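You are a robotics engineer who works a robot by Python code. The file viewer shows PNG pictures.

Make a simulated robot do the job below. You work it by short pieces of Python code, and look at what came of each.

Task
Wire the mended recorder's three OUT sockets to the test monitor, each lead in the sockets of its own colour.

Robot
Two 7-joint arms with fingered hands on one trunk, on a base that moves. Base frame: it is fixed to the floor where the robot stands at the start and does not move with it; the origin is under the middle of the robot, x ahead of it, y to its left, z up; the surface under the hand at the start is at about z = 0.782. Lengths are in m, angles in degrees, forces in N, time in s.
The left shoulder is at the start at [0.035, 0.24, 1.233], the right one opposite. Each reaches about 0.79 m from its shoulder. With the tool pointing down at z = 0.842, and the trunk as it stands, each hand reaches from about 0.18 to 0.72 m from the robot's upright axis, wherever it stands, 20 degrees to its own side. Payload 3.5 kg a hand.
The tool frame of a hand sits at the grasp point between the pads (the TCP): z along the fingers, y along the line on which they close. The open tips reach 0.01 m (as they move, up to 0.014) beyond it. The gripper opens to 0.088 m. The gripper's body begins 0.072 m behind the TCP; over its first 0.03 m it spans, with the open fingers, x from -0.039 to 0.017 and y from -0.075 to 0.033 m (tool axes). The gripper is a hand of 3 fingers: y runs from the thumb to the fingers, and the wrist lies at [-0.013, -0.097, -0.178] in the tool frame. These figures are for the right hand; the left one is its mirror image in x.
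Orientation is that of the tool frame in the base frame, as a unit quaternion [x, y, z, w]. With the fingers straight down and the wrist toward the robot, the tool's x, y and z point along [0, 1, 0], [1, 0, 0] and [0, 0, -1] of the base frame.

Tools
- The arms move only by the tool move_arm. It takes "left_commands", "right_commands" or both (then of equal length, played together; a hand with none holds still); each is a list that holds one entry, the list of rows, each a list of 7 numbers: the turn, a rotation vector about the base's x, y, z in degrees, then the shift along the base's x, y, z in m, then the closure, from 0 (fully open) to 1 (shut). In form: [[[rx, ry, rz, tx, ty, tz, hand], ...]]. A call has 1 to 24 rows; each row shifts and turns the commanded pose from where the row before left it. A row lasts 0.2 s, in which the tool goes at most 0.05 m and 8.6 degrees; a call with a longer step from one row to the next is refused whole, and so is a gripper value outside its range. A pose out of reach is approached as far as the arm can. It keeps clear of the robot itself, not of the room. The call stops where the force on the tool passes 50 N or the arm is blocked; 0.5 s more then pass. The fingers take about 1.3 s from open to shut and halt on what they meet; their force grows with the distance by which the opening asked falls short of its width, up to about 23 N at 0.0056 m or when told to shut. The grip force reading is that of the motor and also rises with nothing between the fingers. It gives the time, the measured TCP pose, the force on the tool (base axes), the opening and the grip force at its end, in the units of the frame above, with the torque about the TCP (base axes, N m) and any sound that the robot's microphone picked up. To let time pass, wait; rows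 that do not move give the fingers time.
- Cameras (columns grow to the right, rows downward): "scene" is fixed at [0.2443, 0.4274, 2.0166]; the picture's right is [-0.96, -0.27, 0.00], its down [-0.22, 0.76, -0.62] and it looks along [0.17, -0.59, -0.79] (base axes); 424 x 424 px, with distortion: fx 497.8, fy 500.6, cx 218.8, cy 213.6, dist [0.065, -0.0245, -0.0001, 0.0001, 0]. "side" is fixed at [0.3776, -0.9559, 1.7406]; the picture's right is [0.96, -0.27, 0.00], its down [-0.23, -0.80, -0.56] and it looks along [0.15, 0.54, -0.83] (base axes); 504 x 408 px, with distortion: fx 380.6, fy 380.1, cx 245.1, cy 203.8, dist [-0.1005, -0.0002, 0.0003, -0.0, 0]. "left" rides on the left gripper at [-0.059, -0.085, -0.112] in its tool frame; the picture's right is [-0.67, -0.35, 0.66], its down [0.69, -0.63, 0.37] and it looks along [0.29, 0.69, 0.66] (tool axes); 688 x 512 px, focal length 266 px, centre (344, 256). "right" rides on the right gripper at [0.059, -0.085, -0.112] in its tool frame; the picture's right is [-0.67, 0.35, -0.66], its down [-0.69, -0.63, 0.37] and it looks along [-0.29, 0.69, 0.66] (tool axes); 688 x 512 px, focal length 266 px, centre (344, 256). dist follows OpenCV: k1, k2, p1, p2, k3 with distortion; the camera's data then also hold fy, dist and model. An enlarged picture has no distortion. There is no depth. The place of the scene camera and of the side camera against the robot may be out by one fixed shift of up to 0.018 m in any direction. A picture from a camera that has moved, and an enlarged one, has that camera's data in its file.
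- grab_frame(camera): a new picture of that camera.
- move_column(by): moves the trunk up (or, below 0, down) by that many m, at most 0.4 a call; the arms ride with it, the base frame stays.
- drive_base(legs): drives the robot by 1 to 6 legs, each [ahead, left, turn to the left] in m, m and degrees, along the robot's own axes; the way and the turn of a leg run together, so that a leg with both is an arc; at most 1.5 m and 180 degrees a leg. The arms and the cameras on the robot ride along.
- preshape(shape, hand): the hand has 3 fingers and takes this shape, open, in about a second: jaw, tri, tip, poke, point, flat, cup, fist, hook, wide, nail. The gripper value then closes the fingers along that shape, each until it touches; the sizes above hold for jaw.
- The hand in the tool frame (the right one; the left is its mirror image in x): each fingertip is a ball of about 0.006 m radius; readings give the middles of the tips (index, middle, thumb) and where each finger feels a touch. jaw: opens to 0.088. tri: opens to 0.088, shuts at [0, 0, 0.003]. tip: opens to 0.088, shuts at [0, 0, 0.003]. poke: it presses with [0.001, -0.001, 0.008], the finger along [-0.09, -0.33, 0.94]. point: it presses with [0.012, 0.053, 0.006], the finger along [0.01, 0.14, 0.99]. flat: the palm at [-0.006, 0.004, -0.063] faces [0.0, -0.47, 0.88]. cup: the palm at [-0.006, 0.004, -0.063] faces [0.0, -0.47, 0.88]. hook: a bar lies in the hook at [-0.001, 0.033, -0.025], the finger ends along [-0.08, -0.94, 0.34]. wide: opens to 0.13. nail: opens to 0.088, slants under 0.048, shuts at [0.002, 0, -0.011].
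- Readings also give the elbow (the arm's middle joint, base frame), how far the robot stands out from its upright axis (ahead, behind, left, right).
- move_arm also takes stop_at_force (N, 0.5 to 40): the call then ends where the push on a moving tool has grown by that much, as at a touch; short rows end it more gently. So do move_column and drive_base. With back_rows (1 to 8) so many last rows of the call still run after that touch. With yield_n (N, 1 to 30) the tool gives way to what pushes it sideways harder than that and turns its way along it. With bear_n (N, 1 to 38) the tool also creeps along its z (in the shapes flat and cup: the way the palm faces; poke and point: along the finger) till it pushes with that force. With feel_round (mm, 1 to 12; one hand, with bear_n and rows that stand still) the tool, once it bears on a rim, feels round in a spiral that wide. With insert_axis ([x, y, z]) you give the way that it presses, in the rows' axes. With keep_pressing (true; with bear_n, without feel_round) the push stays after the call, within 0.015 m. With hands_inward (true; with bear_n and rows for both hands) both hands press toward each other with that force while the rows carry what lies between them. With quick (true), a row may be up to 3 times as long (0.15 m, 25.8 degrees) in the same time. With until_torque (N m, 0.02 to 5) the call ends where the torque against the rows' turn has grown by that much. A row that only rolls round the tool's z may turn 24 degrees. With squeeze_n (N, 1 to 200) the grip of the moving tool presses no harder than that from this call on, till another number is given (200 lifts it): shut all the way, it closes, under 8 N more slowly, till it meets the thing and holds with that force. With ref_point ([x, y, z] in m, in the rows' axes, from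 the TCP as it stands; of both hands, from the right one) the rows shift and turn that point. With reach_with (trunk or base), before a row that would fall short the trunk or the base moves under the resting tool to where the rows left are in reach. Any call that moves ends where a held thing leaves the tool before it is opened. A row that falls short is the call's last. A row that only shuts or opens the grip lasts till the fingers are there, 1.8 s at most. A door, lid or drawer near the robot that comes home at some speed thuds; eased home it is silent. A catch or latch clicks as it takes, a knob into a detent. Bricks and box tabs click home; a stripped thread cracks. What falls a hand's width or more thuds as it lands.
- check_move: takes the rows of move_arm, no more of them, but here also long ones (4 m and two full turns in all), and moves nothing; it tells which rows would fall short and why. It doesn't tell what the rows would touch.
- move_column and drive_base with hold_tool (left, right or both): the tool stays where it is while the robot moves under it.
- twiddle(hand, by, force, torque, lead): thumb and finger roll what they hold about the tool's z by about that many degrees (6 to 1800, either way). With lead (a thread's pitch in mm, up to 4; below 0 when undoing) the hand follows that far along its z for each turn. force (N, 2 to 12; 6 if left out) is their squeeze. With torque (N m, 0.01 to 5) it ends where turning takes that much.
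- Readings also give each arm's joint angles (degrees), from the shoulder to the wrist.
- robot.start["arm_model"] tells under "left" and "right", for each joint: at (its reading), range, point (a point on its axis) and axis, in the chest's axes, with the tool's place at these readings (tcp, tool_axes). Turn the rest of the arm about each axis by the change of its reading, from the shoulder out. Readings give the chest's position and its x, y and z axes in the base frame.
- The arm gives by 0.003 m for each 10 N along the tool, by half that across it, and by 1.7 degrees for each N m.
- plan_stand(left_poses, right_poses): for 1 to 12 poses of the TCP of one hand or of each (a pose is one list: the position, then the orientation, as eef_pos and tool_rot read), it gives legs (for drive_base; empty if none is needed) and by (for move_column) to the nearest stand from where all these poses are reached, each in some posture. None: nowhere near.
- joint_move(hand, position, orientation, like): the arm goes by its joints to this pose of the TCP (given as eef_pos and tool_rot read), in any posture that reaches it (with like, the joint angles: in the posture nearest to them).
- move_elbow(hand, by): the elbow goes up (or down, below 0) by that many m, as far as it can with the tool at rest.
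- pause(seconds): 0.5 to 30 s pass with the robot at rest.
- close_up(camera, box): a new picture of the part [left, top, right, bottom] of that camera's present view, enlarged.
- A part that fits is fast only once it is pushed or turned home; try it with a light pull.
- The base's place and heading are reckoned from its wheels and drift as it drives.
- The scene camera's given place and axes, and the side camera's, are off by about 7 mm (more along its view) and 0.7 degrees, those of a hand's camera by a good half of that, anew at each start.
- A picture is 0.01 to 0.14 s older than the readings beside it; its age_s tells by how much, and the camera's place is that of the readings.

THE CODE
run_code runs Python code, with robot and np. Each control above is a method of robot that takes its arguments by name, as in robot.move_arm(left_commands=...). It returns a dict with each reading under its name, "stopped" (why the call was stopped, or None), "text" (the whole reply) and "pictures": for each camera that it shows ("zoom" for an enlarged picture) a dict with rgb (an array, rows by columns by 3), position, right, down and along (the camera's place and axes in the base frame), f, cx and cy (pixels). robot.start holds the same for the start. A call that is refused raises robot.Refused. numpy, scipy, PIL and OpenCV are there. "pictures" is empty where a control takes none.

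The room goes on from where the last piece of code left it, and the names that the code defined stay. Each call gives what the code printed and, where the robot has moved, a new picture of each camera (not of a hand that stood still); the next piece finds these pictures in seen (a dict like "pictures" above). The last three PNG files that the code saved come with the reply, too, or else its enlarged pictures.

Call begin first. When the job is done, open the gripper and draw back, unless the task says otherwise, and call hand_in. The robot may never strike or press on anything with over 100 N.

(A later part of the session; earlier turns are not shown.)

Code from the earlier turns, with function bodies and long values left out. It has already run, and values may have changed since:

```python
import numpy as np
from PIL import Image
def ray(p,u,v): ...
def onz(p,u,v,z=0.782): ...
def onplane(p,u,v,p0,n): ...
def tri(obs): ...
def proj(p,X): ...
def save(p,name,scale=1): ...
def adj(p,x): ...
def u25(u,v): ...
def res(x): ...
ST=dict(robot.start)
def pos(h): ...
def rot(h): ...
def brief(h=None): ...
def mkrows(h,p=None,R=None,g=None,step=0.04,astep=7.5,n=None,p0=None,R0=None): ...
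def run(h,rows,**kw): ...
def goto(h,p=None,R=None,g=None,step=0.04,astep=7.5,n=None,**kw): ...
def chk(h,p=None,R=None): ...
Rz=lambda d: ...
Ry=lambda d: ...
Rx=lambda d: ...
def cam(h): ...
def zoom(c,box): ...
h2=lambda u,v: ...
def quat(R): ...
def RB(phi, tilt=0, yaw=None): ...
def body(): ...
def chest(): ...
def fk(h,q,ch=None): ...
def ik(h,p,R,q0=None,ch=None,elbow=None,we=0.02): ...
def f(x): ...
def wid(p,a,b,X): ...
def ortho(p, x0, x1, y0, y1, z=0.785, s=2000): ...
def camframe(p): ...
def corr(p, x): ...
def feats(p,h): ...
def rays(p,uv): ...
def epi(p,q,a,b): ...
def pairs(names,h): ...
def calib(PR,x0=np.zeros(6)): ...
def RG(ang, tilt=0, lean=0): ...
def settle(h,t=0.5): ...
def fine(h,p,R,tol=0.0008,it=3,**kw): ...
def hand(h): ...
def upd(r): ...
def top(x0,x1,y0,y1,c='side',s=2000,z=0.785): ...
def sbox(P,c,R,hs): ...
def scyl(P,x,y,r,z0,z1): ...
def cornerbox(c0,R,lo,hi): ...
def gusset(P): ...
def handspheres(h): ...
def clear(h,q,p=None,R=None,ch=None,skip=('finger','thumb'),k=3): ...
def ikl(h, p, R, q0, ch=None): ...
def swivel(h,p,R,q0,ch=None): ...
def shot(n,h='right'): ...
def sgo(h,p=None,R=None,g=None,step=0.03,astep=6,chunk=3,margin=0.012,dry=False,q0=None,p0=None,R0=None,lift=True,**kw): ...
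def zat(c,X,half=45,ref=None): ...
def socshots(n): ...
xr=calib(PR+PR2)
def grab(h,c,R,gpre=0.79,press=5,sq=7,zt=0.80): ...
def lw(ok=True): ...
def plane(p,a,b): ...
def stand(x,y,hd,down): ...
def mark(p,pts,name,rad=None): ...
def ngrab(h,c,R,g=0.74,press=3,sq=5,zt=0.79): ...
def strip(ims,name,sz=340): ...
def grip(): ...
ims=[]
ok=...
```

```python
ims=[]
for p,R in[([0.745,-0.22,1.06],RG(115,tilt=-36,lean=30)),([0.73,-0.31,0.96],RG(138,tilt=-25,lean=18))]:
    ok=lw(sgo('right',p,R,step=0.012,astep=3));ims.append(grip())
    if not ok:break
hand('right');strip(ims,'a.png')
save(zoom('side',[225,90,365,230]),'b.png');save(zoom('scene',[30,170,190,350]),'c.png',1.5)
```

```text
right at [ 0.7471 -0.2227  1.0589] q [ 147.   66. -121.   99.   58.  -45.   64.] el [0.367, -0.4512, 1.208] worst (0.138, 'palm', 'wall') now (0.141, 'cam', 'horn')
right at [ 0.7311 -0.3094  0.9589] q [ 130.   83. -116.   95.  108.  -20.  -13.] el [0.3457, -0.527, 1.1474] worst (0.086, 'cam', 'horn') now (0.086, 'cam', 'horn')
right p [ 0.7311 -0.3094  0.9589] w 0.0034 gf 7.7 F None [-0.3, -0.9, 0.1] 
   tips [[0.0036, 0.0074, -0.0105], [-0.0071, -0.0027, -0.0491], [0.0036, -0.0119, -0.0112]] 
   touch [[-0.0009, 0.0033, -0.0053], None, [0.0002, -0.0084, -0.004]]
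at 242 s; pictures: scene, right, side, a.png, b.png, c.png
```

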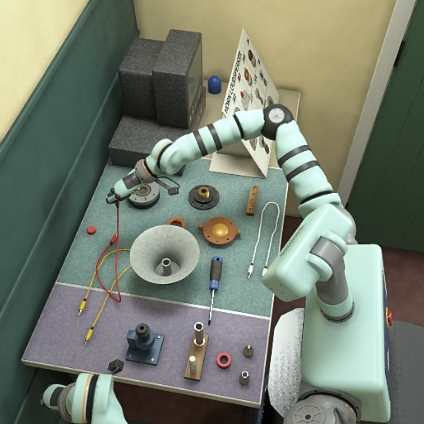

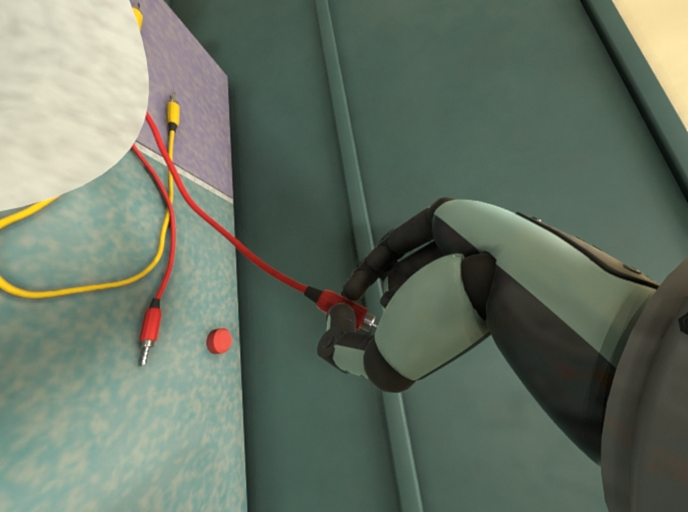

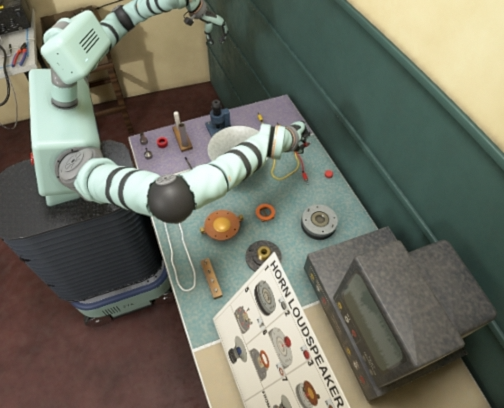

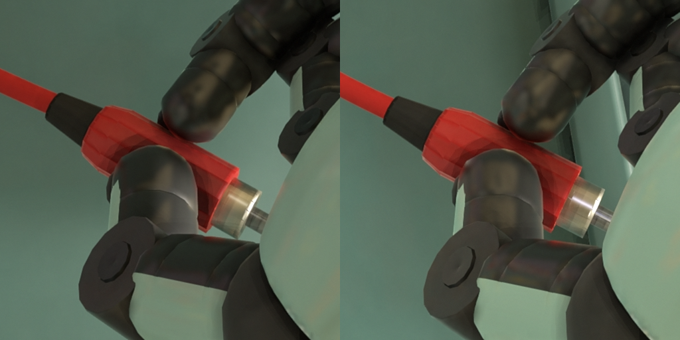

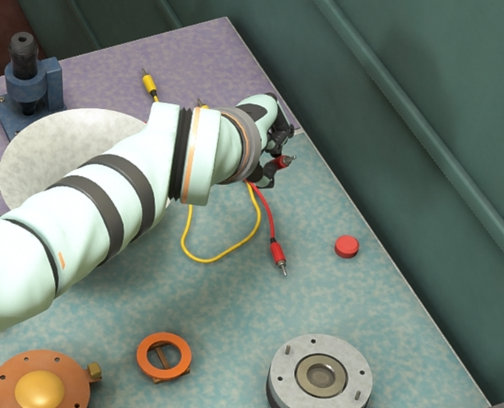

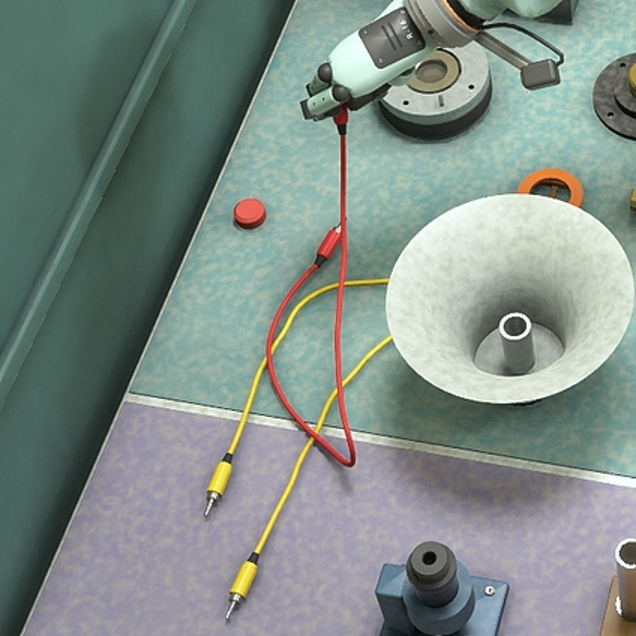

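```python
ims=[]
for p,R in[([0.725,-0.35,0.87],RG(140,tilt=-8,lean=8)),([0.72,-0.352,0.825],RG(146,tilt=0,lean=2)),([0.712,-0.352,0.805],RG(168,tilt=3,lean=0))]:
    ok=lw(sgo('right',p,R,step=0.010,astep=3));ims.append(grip())
    if not ok:break
hand('right');strip(ims,'a.png')
save(zoom('side',[225,90,365,230]),'b.png');save(zoom('scene',[30,170,190,350]),'c.png',1.5)
```

```text
right at [ 0.7252 -0.3478  0.8693] q [ 110.   79. -101.   80.  141.  -40.  -33.] el [0.3727, -0.527, 1.0957] worst (0.071, 'cam', 'horn') now (0.072, 'cam', 'horn')
right at [ 0.7202 -0.352   0.8263] q [ 98.  72. -89.  66. 149. -57. -36.] el [0.3925, -0.5105, 1.0567] worst (0.054, 'palm', 'mag') now (0.055, 'palm', 'mag')
right at [ 0.7118 -0.3518  0.8054] q [ 90.  60. -70.  45. 154. -90. -47.] el [0.4237, -0.4705, 1.0091] worst (0.034, 'palm', 'mag') now (0.034, 'palm', 'mag')
right p [ 0.7118 -0.3518  0.8054] w 0.0023 gf 8.4 F None [-0.8, 0.3, -0.4] 
   tips [[0.0049, 0.0063, -0.0098], [-0.0071, -0.0027, -0.0491], [0.0034, -0.0121, -0.0099]] 
   touch [[-0.0003, 0.0025, -0.0046], None, [0.0, -0.0081, -0.0041]]
at 252 s; pictures: scene, right, side, a.png, b.png, c.png
```

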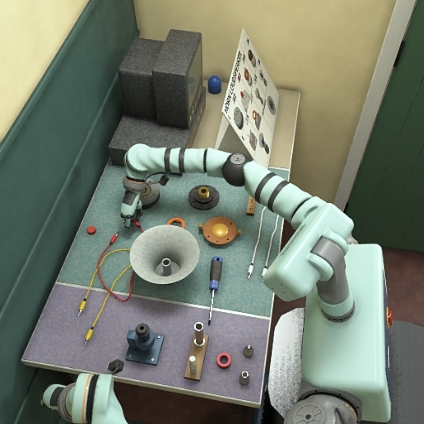

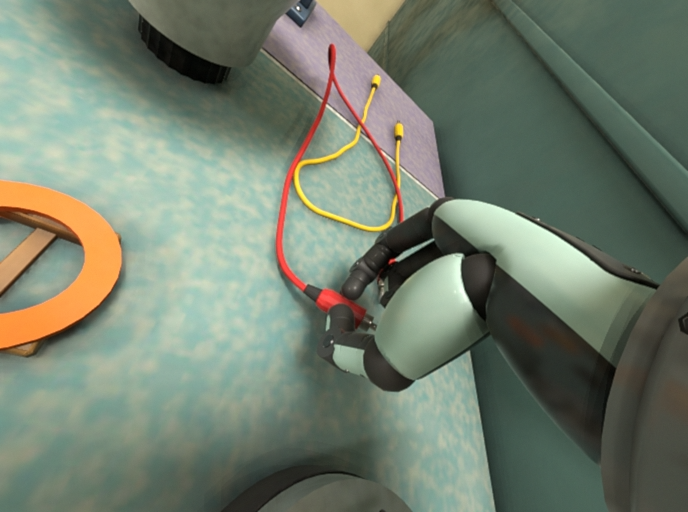

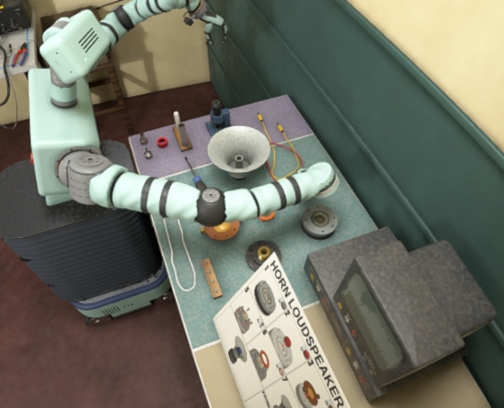

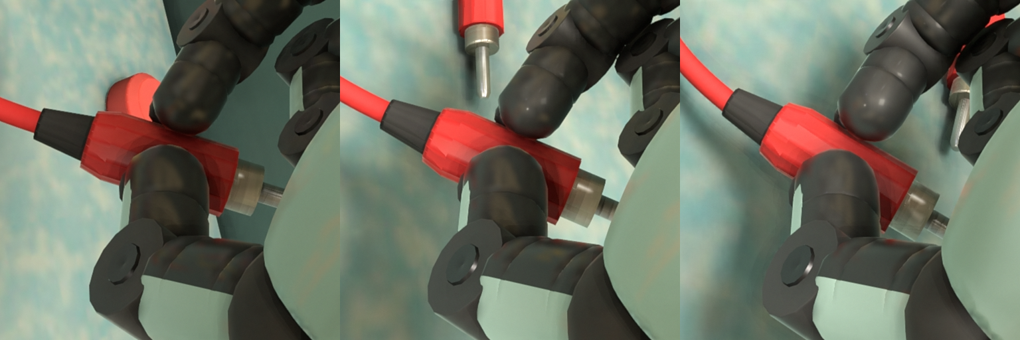

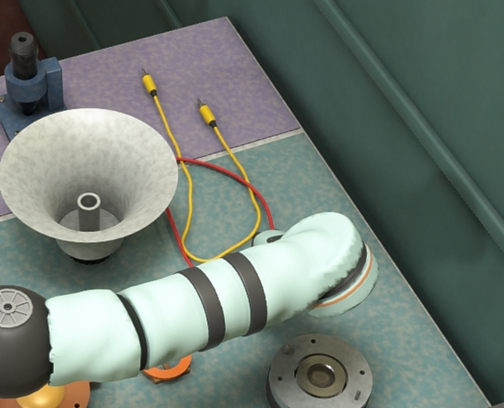

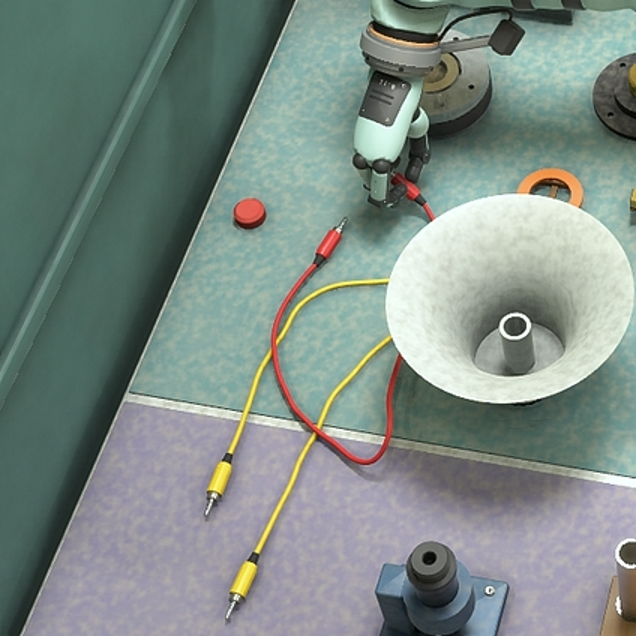

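```python
ok=sgo('right',[0.703,-0.357,0.788],RG(180,tilt=0,lean=0),step=0.005,astep=2.5)
r=run('right',[[0,0,0,0,0,-0.0015,1.0]]*8,stop_at_force=2);hand('right');ims=[grip()]
run('right',[[0,0,0,0,0,0,0.72]]);settle('right');ims.append(grip())
run('right',[[0,0,0,0,0,0.008,0.72]]*5);ims.append(grip());strip(ims,'a.png')
ok=sgo('right',[0.70,-0.37,0.88],RG(150))
shot('t')
save(zoom('scene',[30,170,190,350]),'c.png',1.5)
```

```text
right at [ 0.7023 -0.3576  0.7878] q [  84.   56.  -56.   42.  149. -101.  -54.] el [0.4245, -0.4646, 0.9837] worst (0.017, 'palm', 'mag') now (0.017, 'palm', 'mag')
stopped: stopped in row 3 (right hand): the force on the tool changed by as much as was asked; the commanded pose now lies on the row's line, as far along as the tool got
right p [ 0.7014 -0.3577  0.7848] w 0.0032 gf 7.8 F None [0.1, 1.2, 0.0] 
   tips [[0.0022, 0.007, -0.0094], [-0.0071, -0.0027, -0.0491], [0.0034, -0.0121, -0.0099]] 
   touch [[0.0011, 0.0028, -0.0043], None, [-0.0004, -0.0081, -0.0041]]
right at [ 0.7009 -0.3703  0.8796] q [ 81.  71. -46.  68. 133. -86. -18.] el [0.3828, -0.5272, 1.0092] worst (0.064, 'palm', 'mag') now (0.103, 'fore', 'board')
at 262 s; pictures: scene, right, side, a.png, c.png
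```

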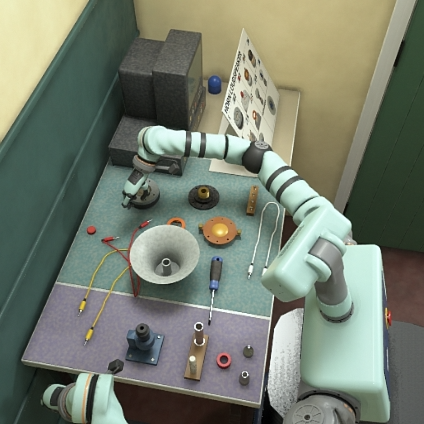

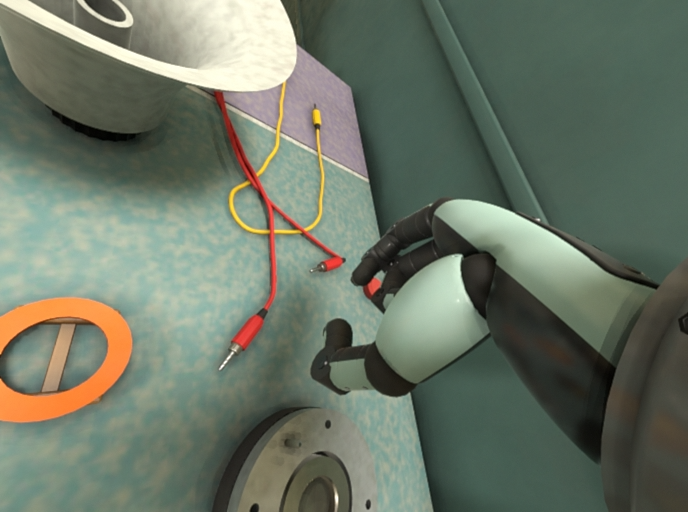

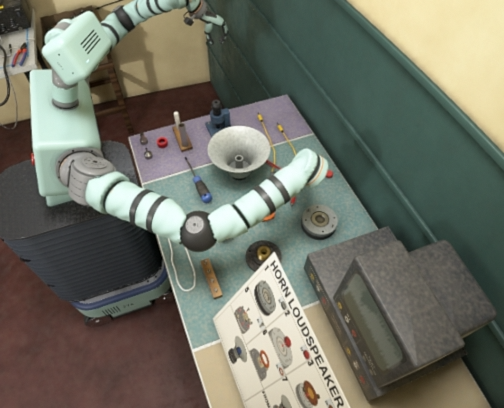

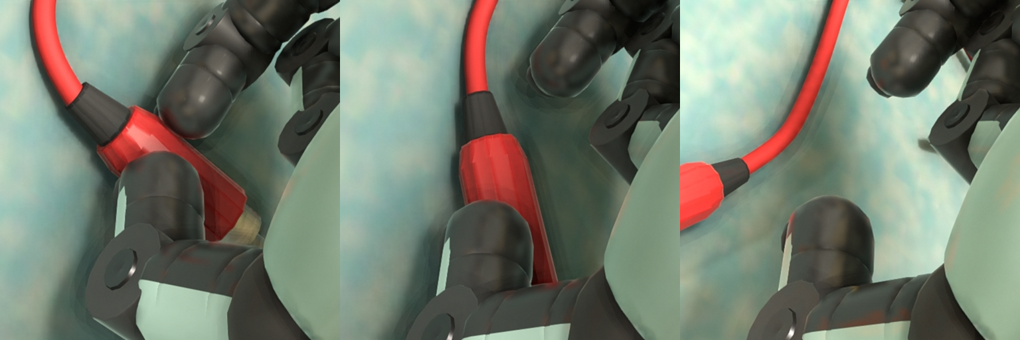

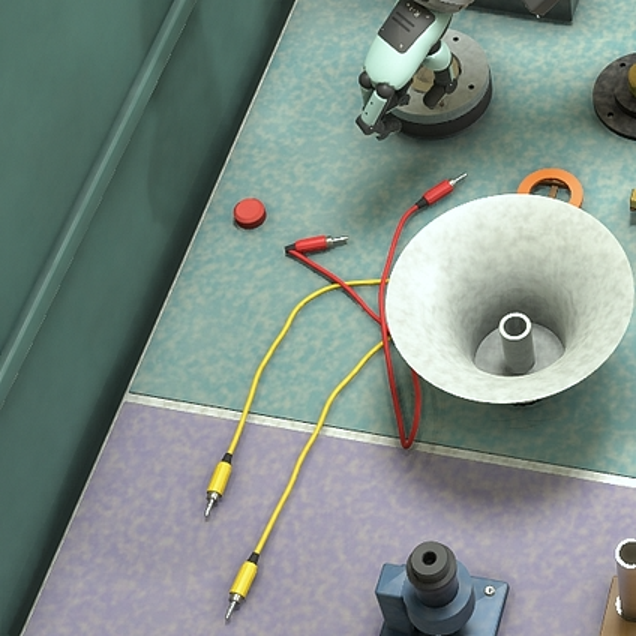

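```python
zA=corr(zoom('right',[180,170,400,380]),xr);save(zA,'c.png',1.5)
ok=sgo('right',[0.70,-0.47,0.93],RG(110,lean=10))
shot('t2')
save(zoom('side',[215,100,345,215]),'a.png',2);save(zoom('scene',[70,200,190,320]),'b.png',2)
```

```text
right at [ 0.7031 -0.4682  0.9292] q [ 73.  91. -44.  84. 113. -60.  14.] el [0.3097, -0.5841, 1.0493] worst (0.065, 'fore', 'board') now (0.067, 'fore', 'board')
at 265 s; pictures: scene, right, side, c.png, a.png, b.png
```

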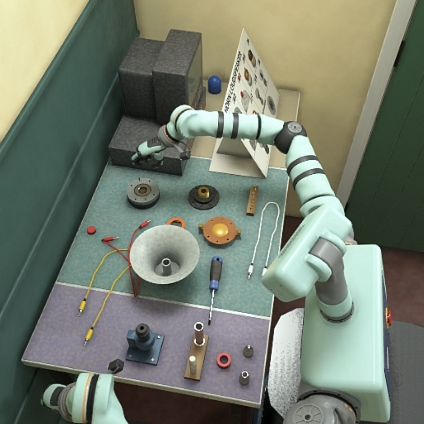

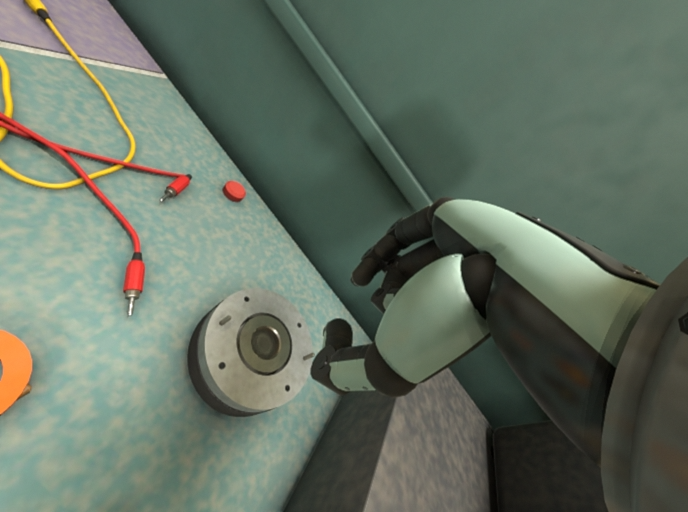

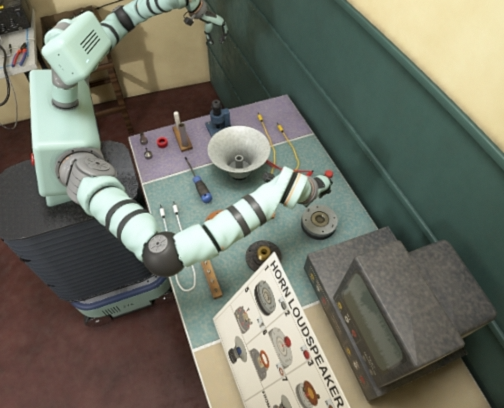

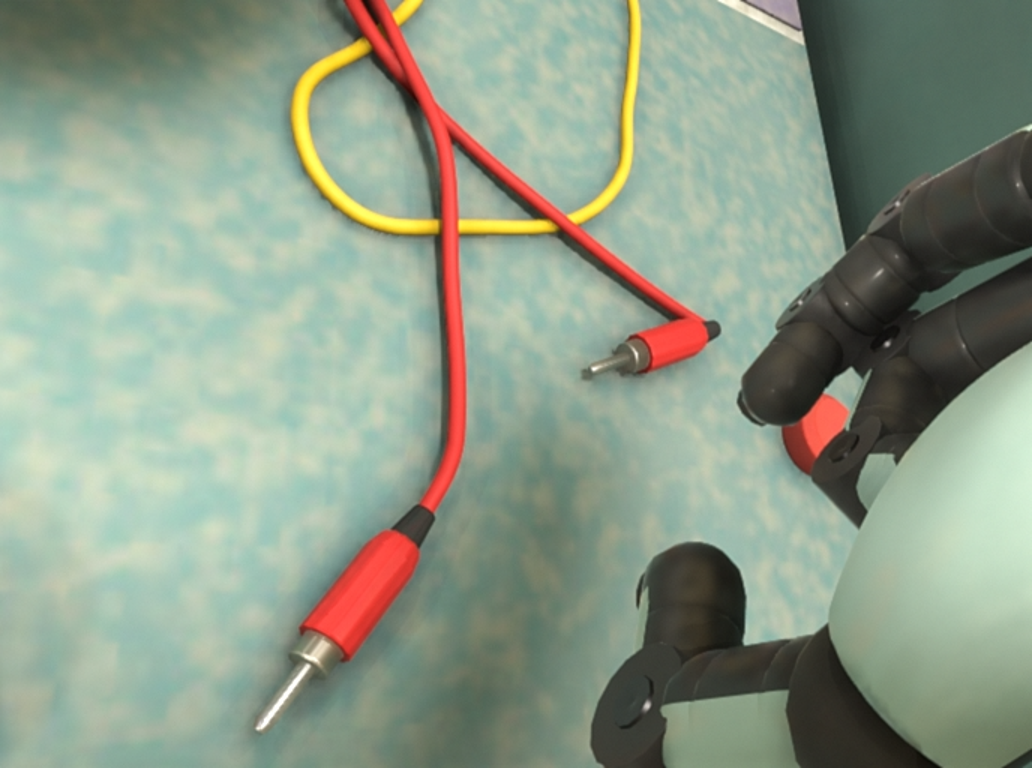

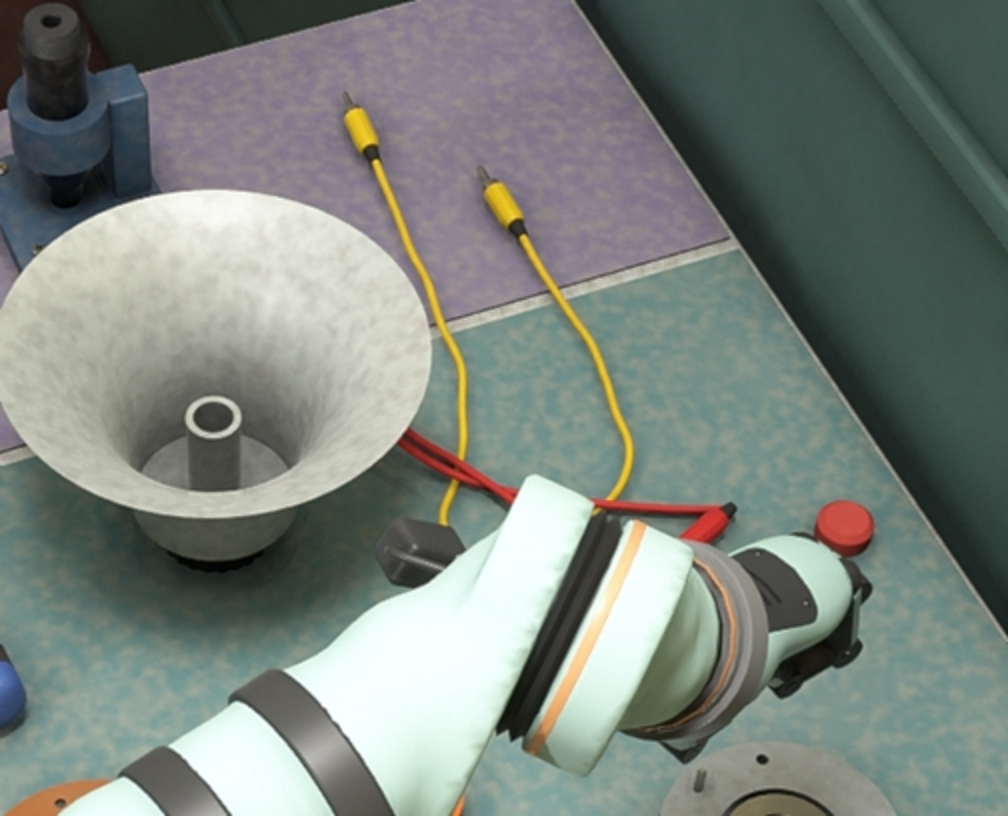

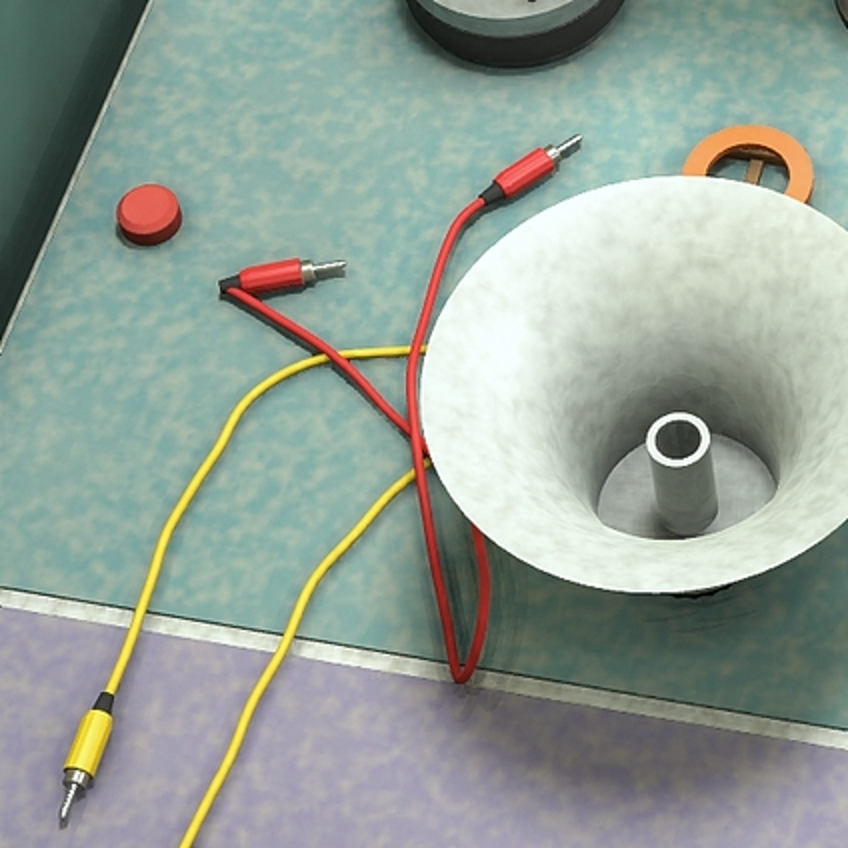

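```python
f15=lambda u,v:(u/1.5,v/1.5)
T2,B2=onz(zA,*f15(586,375),.7865),onz(zA,*f15(717,328),.7865)
T1,B1=onz(zA,*f15(259,731),.7865),onz(zA,*f15(424,512),.7865)
hdg=lambda d:np.degrees(np.arctan2(d[1],d[0]))
print('r2',T2,B2,np.linalg.norm(T2-B2),hdg(T2-B2));print('r1',T1,B1,np.linalg.norm(T1-B1),hdg(T1-B1))
print([onz(zA,*f15(*uv),.784).round(3) for uv in[(690,312),(640,275),(565,224),(450,127)]])
ok=sgo('right',[0.76,-0.33,0.88],RG(50,lean=3))
shot('t');zB=corr(zat('right',(T2+B2)/2,80),xr);save(zB,'a.png')
```

```text
r2 [ 0.7448 -0.306   0.7865] [ 0.7928 -0.2781  0.7865] 0.05552567222736764 -149.8614947965655
r1 [ 0.6749 -0.3942  0.7865] [ 0.7028 -0.3494  0.7865] 0.052756274805581156 -121.89485641126764
[array([ 0.784, -0.274,  0.784]), array([ 0.765, -0.267,  0.784]), array([ 0.738, -0.26 ,  0.784]), array([ 0.701, -0.243,  0.784])]
right at [ 0.7572 -0.3315  0.879 ] q [  98.   57.  -66.   74.   86. -109.  117.] el [0.4354, -0.4489, 1.034] worst (0.071, 'palm', 'horn') now (0.071, 'palm', 'horn')
at 270 s; pictures: scene, right, side, a.png
```

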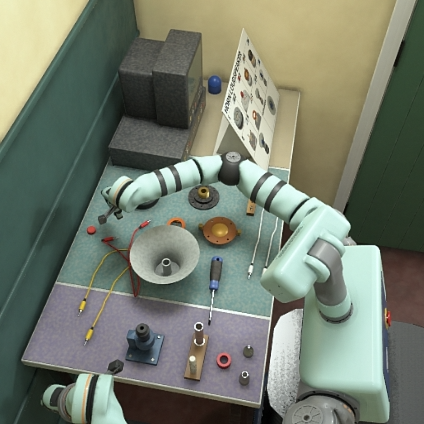

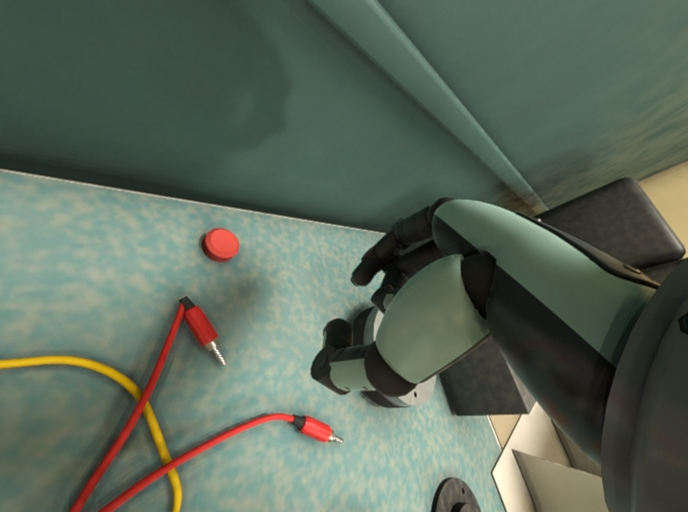

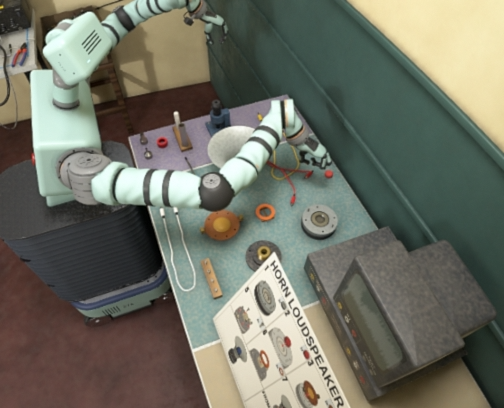

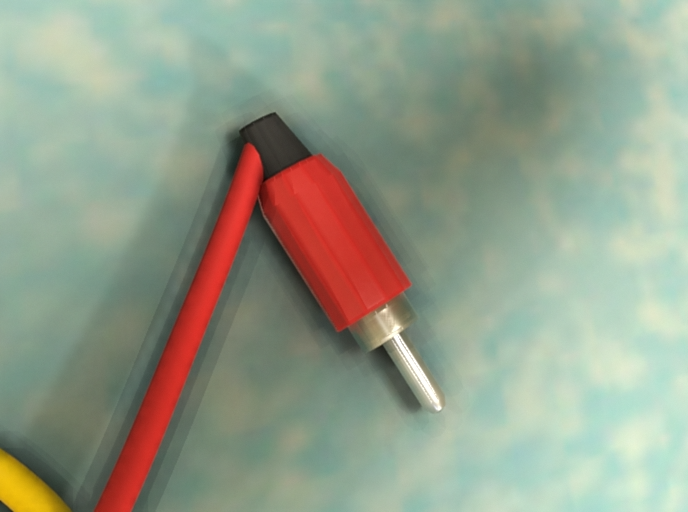

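```python
T2,B2=onz(zB,440,410,.7865),onz(zB,256,121,.7865);print(T2,B2,np.linalg.norm(T2-B2),hdg(B2-T2))
h0=hdg(B2-T2);u=(T2-B2)/np.linalg.norm(T2-B2)
c=B2+u*0.043
R=RG(h0)
ok=sgo('right',[c[0],c[1],0.805],R,step=0.015)
run('right',[[0,0,0,0,0,0,0.80]])
fine('right',[c[0],c[1],0.79],R,it=1,step=0.004)
r=run('right',[[0,0,0,0,0,-0.0015,0.80]]*10,stop_at_force=2);hand('right');ims=[zoom('right',[230,220,430,420])['rgb']]
z0=pos('right')[2]+0.001
for k in range(1,5):
    a_=h0+10*k;Bk=B2+np.array([-0.004,-0.002,0])*k
    goto('right',[Bk[0]-0.043*np.cos(np.radians(a_)),Bk[1]-0.043*np.sin(np.radians(a_)),z0],RG(a_),n=4)
    if k%2==0: ims.append(zoom('right',[230,220,430,420])['rgb'])
brief('right');print(clear('right',ST['right_joint angles']));strip(ims,'a.png',450)
```

```text
[ 0.7444 -0.3051  0.7865] [ 0.7903 -0.2791  0.7865] 0.052770076566629666 29.532920851841926
right at [ 0.7528 -0.3001  0.8067] q [  96.   45.  -70.   61.   91. -117.  140.] el [0.4586, -0.3929, 1.0015] worst (0.026, 'flange', 'horn') now (0.027, 'flange', 'horn')
fine err [0.5703 1.4717 0.9   ]
stopped: stopped in row 10 (right hand): the force on the tool changed by as much as was asked; the commanded pose now lies on the row's line, as far along as the tool got
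right p [ 0.7521 -0.3017  0.7777] w 0.0174 gf 0.1 F None [-0.4, -0.9, 0.8] 
   tips [[0.0017, 0.0147, -0.0101], [-0.0068, -0.0027, -0.0384], [0.0019, -0.0157, -0.0109]] 
   touch [[0.0051, 0.0119, -0.0037], None, None]
right pos [ 0.7601 -0.3256  0.7769] F [-0.7, -0.3, 2.3] w 0.0175 gf 0.1 q [86.5, 58.0, -66.8, 74.7, 74.5, -81.2, 92.1] el [0.4257, -0.4706, 0.9855]
[(0.016, 'wrist', 'horn'), (0.06, 'palm', 'table'), (0.065, 'palm', 'mag')]
at 283 s; pictures: scene, right, side, a.png
```

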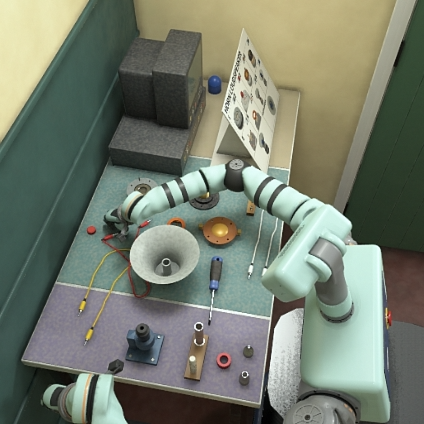

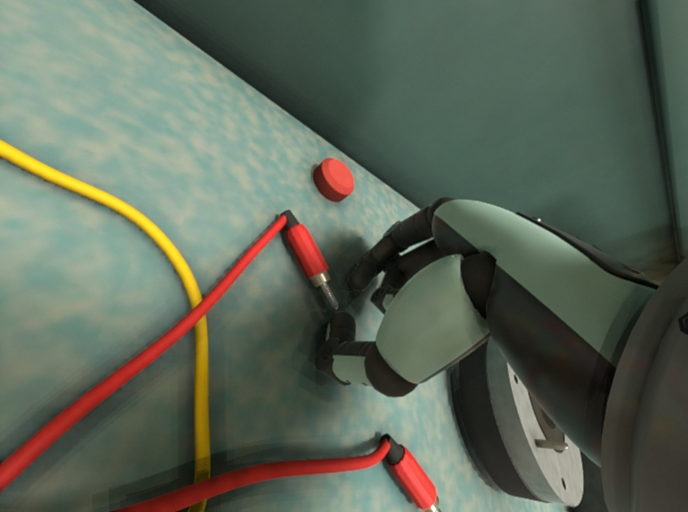

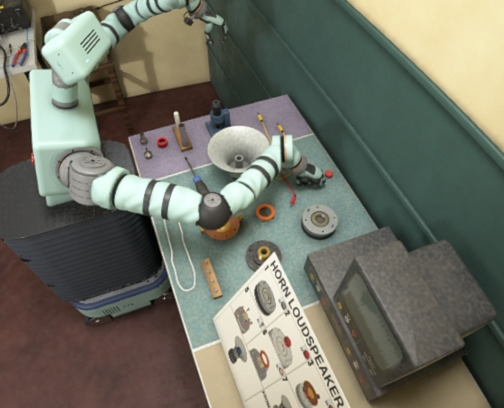

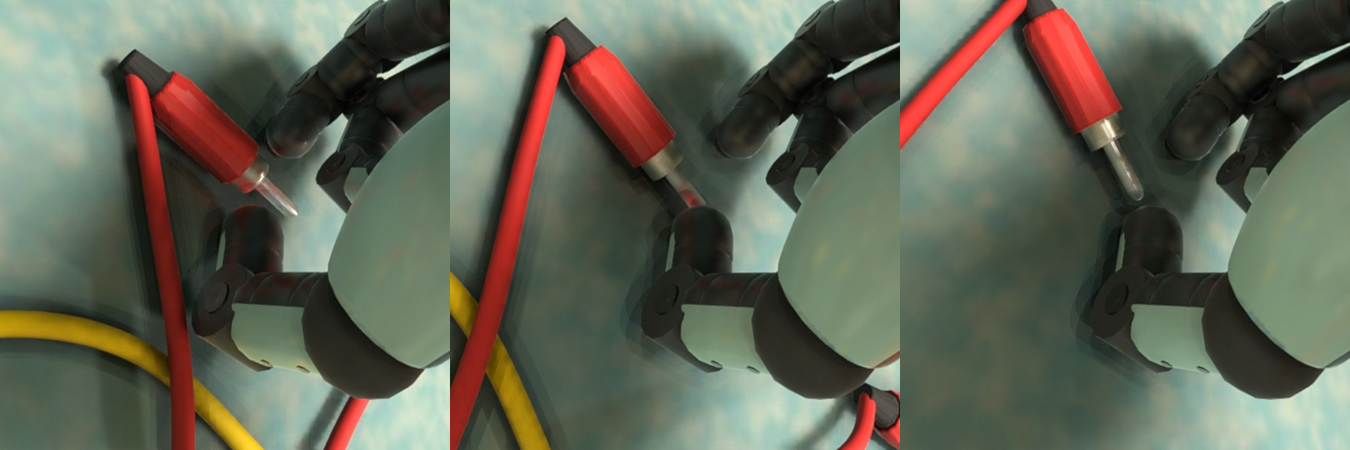

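```python
run('right',[[0,0,0,0,0,0.003,0.74]]*2+[[0,0,0,0,0,0,0.74]]);settle('right')
zB=corr(zoom('right',[220,190,400,324]),xr);save(zB,'a.png');brief('right')
save(zoom('scene',[70,200,190,320]),'b.png',2)
```

```text
right pos [ 0.7601 -0.3272  0.7819] F [0.1, -0.3, 0.4] w 0.0239 gf 0.0 q [87.0, 58.2, -66.5, 74.7, 75.1, -81.9, 91.9] el [0.4252, -0.4684, 0.9866]
at 284 s; pictures: scene, right, side, a.png, b.png
```

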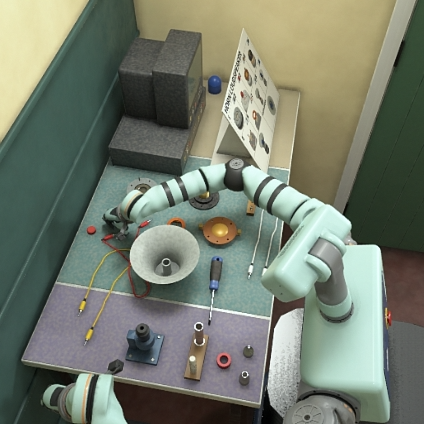

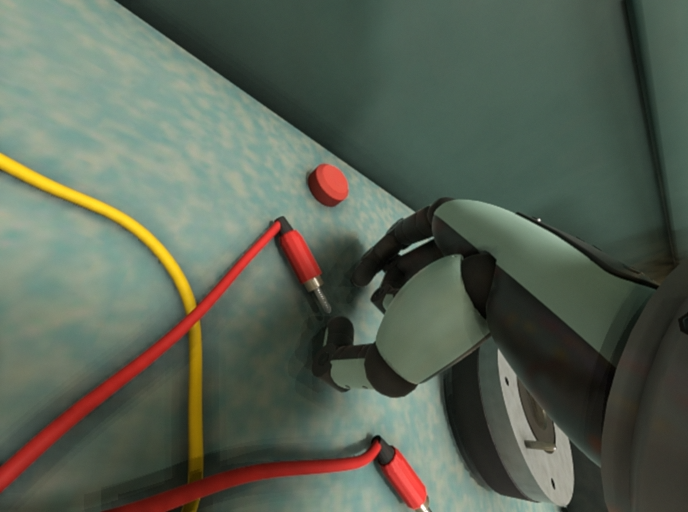

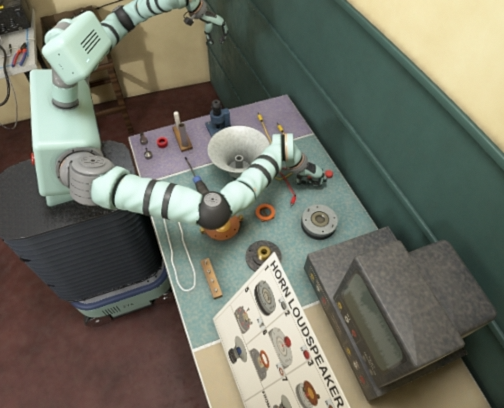

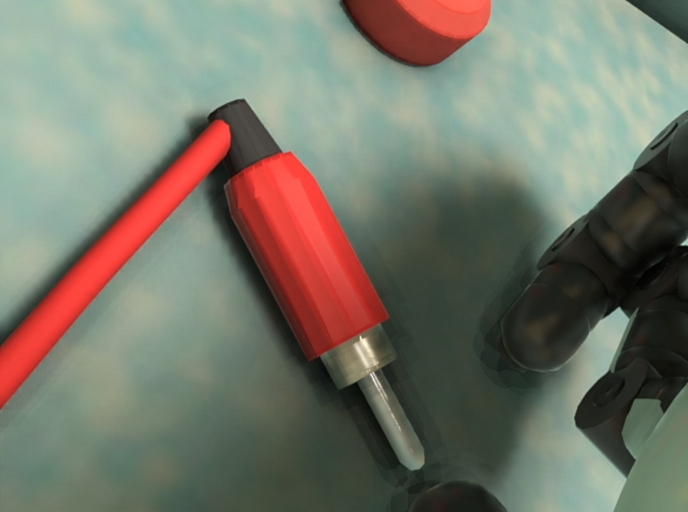

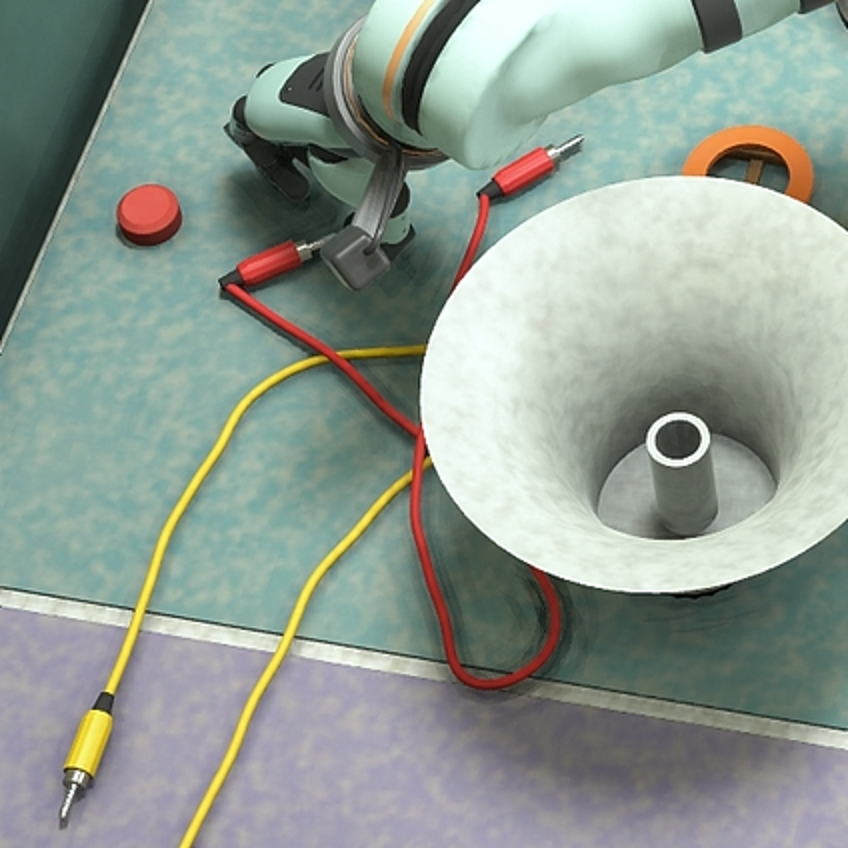

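```python
T2,B2=onz(zB,418,468,.7865),onz(zB,227,110,.7865);u=(T2-B2)/np.linalg.norm(T2-B2);h0=hdg(-u);print(T2,B2,np.linalg.norm(T2-B2),h0)
def ngrab(h,c,R,g=0.74,press=3,sq=5,zt=0.785,pre=0.012,lift=True):
    off=R@[0.002,-0.001,-0.008];p=np.array([c[0]-off[0],c[1]-off[1],zt])
    if pre and not sgo(h,p+[0,0,pre],R,step=0.012,margin=0.005): return False
    fine(h,p,R,it=2,step=0.003)
    run(h,[[0,0,0,0,0,-0.0015,g]]*10,stop_at_force=2)
    run(h,[[0,0,0,0,0,0,g]]*4,bear_n=press);hand(h);ims=[grip()]
    run(h,[[0,0,0,0,0,0,1.0]]*3,bear_n=press,squeeze_n=sq);hand(h);ims.append(grip())
    if lift:
        run(h,[[0,0,0,0,0,0.005,1.0]]*2);run(h,[[0,0,0,0,0,0,1.0]]*3,squeeze_n=8);hand(h);ims.append(grip())
    strip(ims,'a.png',450);return True
c=T2-u*0.027;R=RG(h0+2)
sgo('right',[0.762,-0.32,0.80],R,step=0.008,margin=0.005)
ngrab('right',c,R,pre=0.015)
```

```text
[ 0.7528 -0.3165  0.7865] [ 0.7895 -0.2794  0.7865] 0.05217006726228786 45.232085023405894
right at [ 0.7623 -0.3189  0.8019] q [  93.   52.  -70.   67.   82. -100.  118.] el [0.4456, -0.4289, 1.0045] worst (0.021, 'wrist', 'horn') now (0.034, 'flange', 'horn')
right at [ 0.7719 -0.3012  0.8004] q [  94.   47.  -70.   62.   81. -100.  118.] el [0.4517, -0.4042, 0.9975] worst (0.033, 'wrist', 'horn') now (0.034, 'wrist', 'horn')
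  goto err 0.0045 m 0.2 deg
fine err [ 0.9466 -0.961  -1.8   ]
stopped: stopped in row 9 (right hand): the force on the tool changed by as much as was asked; the commanded pose now lies on the row's line, as far along as the tool got
right p [ 0.772  -0.3002  0.7776] w 0.0229 gf 0.1 F [1.04, -0.04, 2.85] [1.4, 0.0, 3.8] 
   tips [[0.0018, 0.0167, -0.0105], [-0.0068, -0.0027, -0.0384], [0.0022, -0.0179, -0.0109]] 
   touch [[0.0053, 0.0135, -0.0042], None, None]
right p [ 0.7718 -0.2996  0.7771] w 0.0074 gf 5.3 F [0.44, -0.83, 2.55] [2.3, -0.9, 3.2] 
   tips [[0.0028, 0.0079, -0.0102], [-0.0076, -0.0029, -0.0476], [0.0012, -0.0129, -0.012]] 
   touch [[0.0041, 0.006, -0.008], None, [0.0019, -0.0072, -0.012]]
right p [ 0.7707 -0.3002  0.7854] w 0.0058 gf 8.3 F [-0.19, -0.11, 0.28] [-0.1, 0.0, -0.4] 
   tips [[0.0029, 0.0068, -0.0113], [-0.0068, -0.0019, -0.0483], [0.0007, -0.0117, -0.0123]] 
   touch [[0.0038, 0.004, -0.0116], None, [0.0024, -0.0065, -0.0121]]
at 298 s; pictures: scene, right, side, a.png
```

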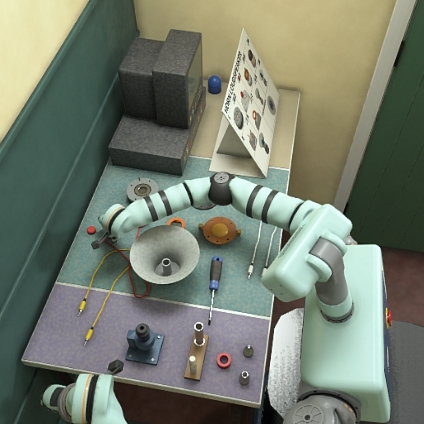

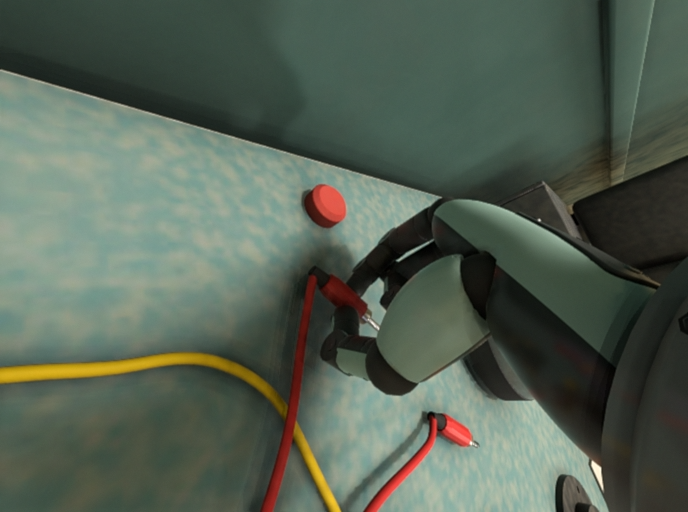

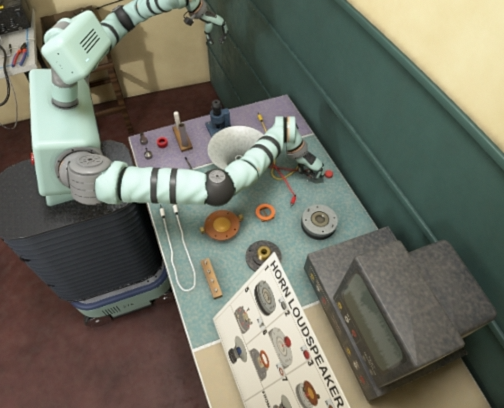

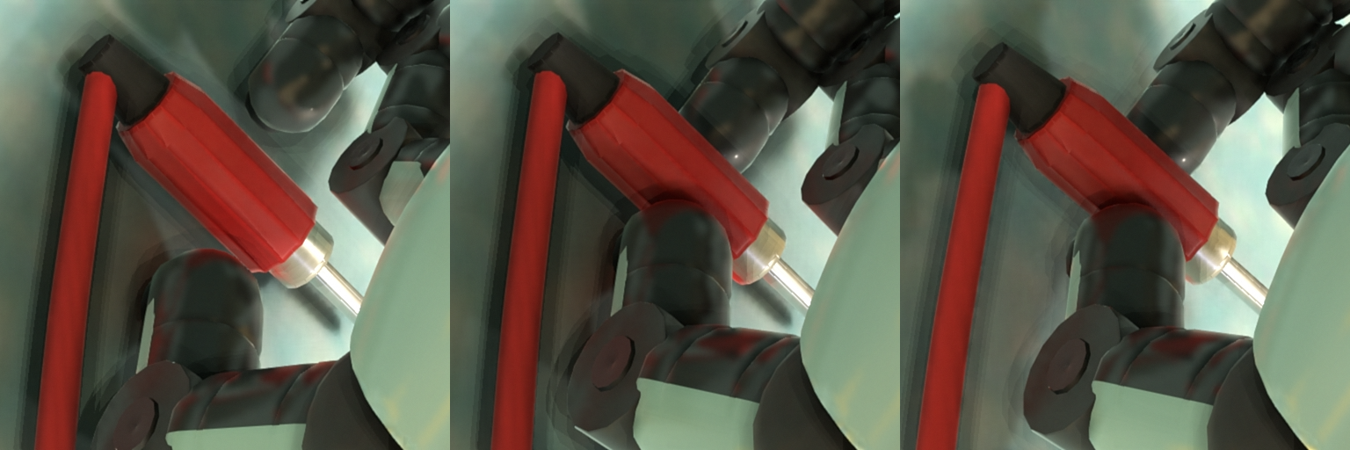

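```python
ims=[]
for p,R in[([0.765,-0.31,0.83],RG(55)),([0.73,-0.37,0.87],RG(100)),([0.66,-0.44,0.86],RG(150))]:
    ok=lw(sgo('right',p,R,step=0.012,astep=4));ims.append(grip())
    if not ok:break
hand('right');strip(ims,'a.png')
save(zoom('scene',[70,170,220,320]),'c.png',2)
if ok:
    q=sgo('right',[0.638,-0.455,0.78],RG(180),dry=True)
```

```text
right at [ 0.7649 -0.3084  0.8294] q [ 94.  53. -67.  70.  82. -99. 110.] el [0.4394, -0.4306, 1.0067] worst (0.029, 'wrist', 'horn') now (0.045, 'flange', 'horn')
right at [ 0.7307 -0.3716  0.8728] q [ 85.  75. -56.  83.  95. -72.  47.] el [0.3797, -0.5331, 1.025] worst (0.045, 'cam', 'horn') now (0.071, 'cam', 'horn')
right at [ 0.6603 -0.4414  0.8585] q [ 68.  81. -39.  73. 139. -85. -26.] el [0.3367, -0.5685, 1.0072] worst (0.058, 'fore', 'board') now (0.058, 'fore', 'board')
right p [ 0.6603 -0.4414  0.8585] w 0.0061 gf 7.9 F None [-0.5, -0.4, -0.2] 
   tips [[0.0029, 0.0068, -0.0113], [-0.0068, -0.0019, -0.0483], [0.0029, -0.0117, -0.0114]] 
   touch [[0.0033, 0.0031, -0.0114], None, [0.0031, -0.0085, -0.0109]]
dry [ 0.638 -0.455  0.78 ] q [  66.   71.  -39.   57.  149. -106.  -53.] ik 0.0 el [ 0.364 -0.543  0.964] worst (0.019, 'palm', 'mag')
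at 309 s; pictures: scene, right, side, a.png, c.png
```

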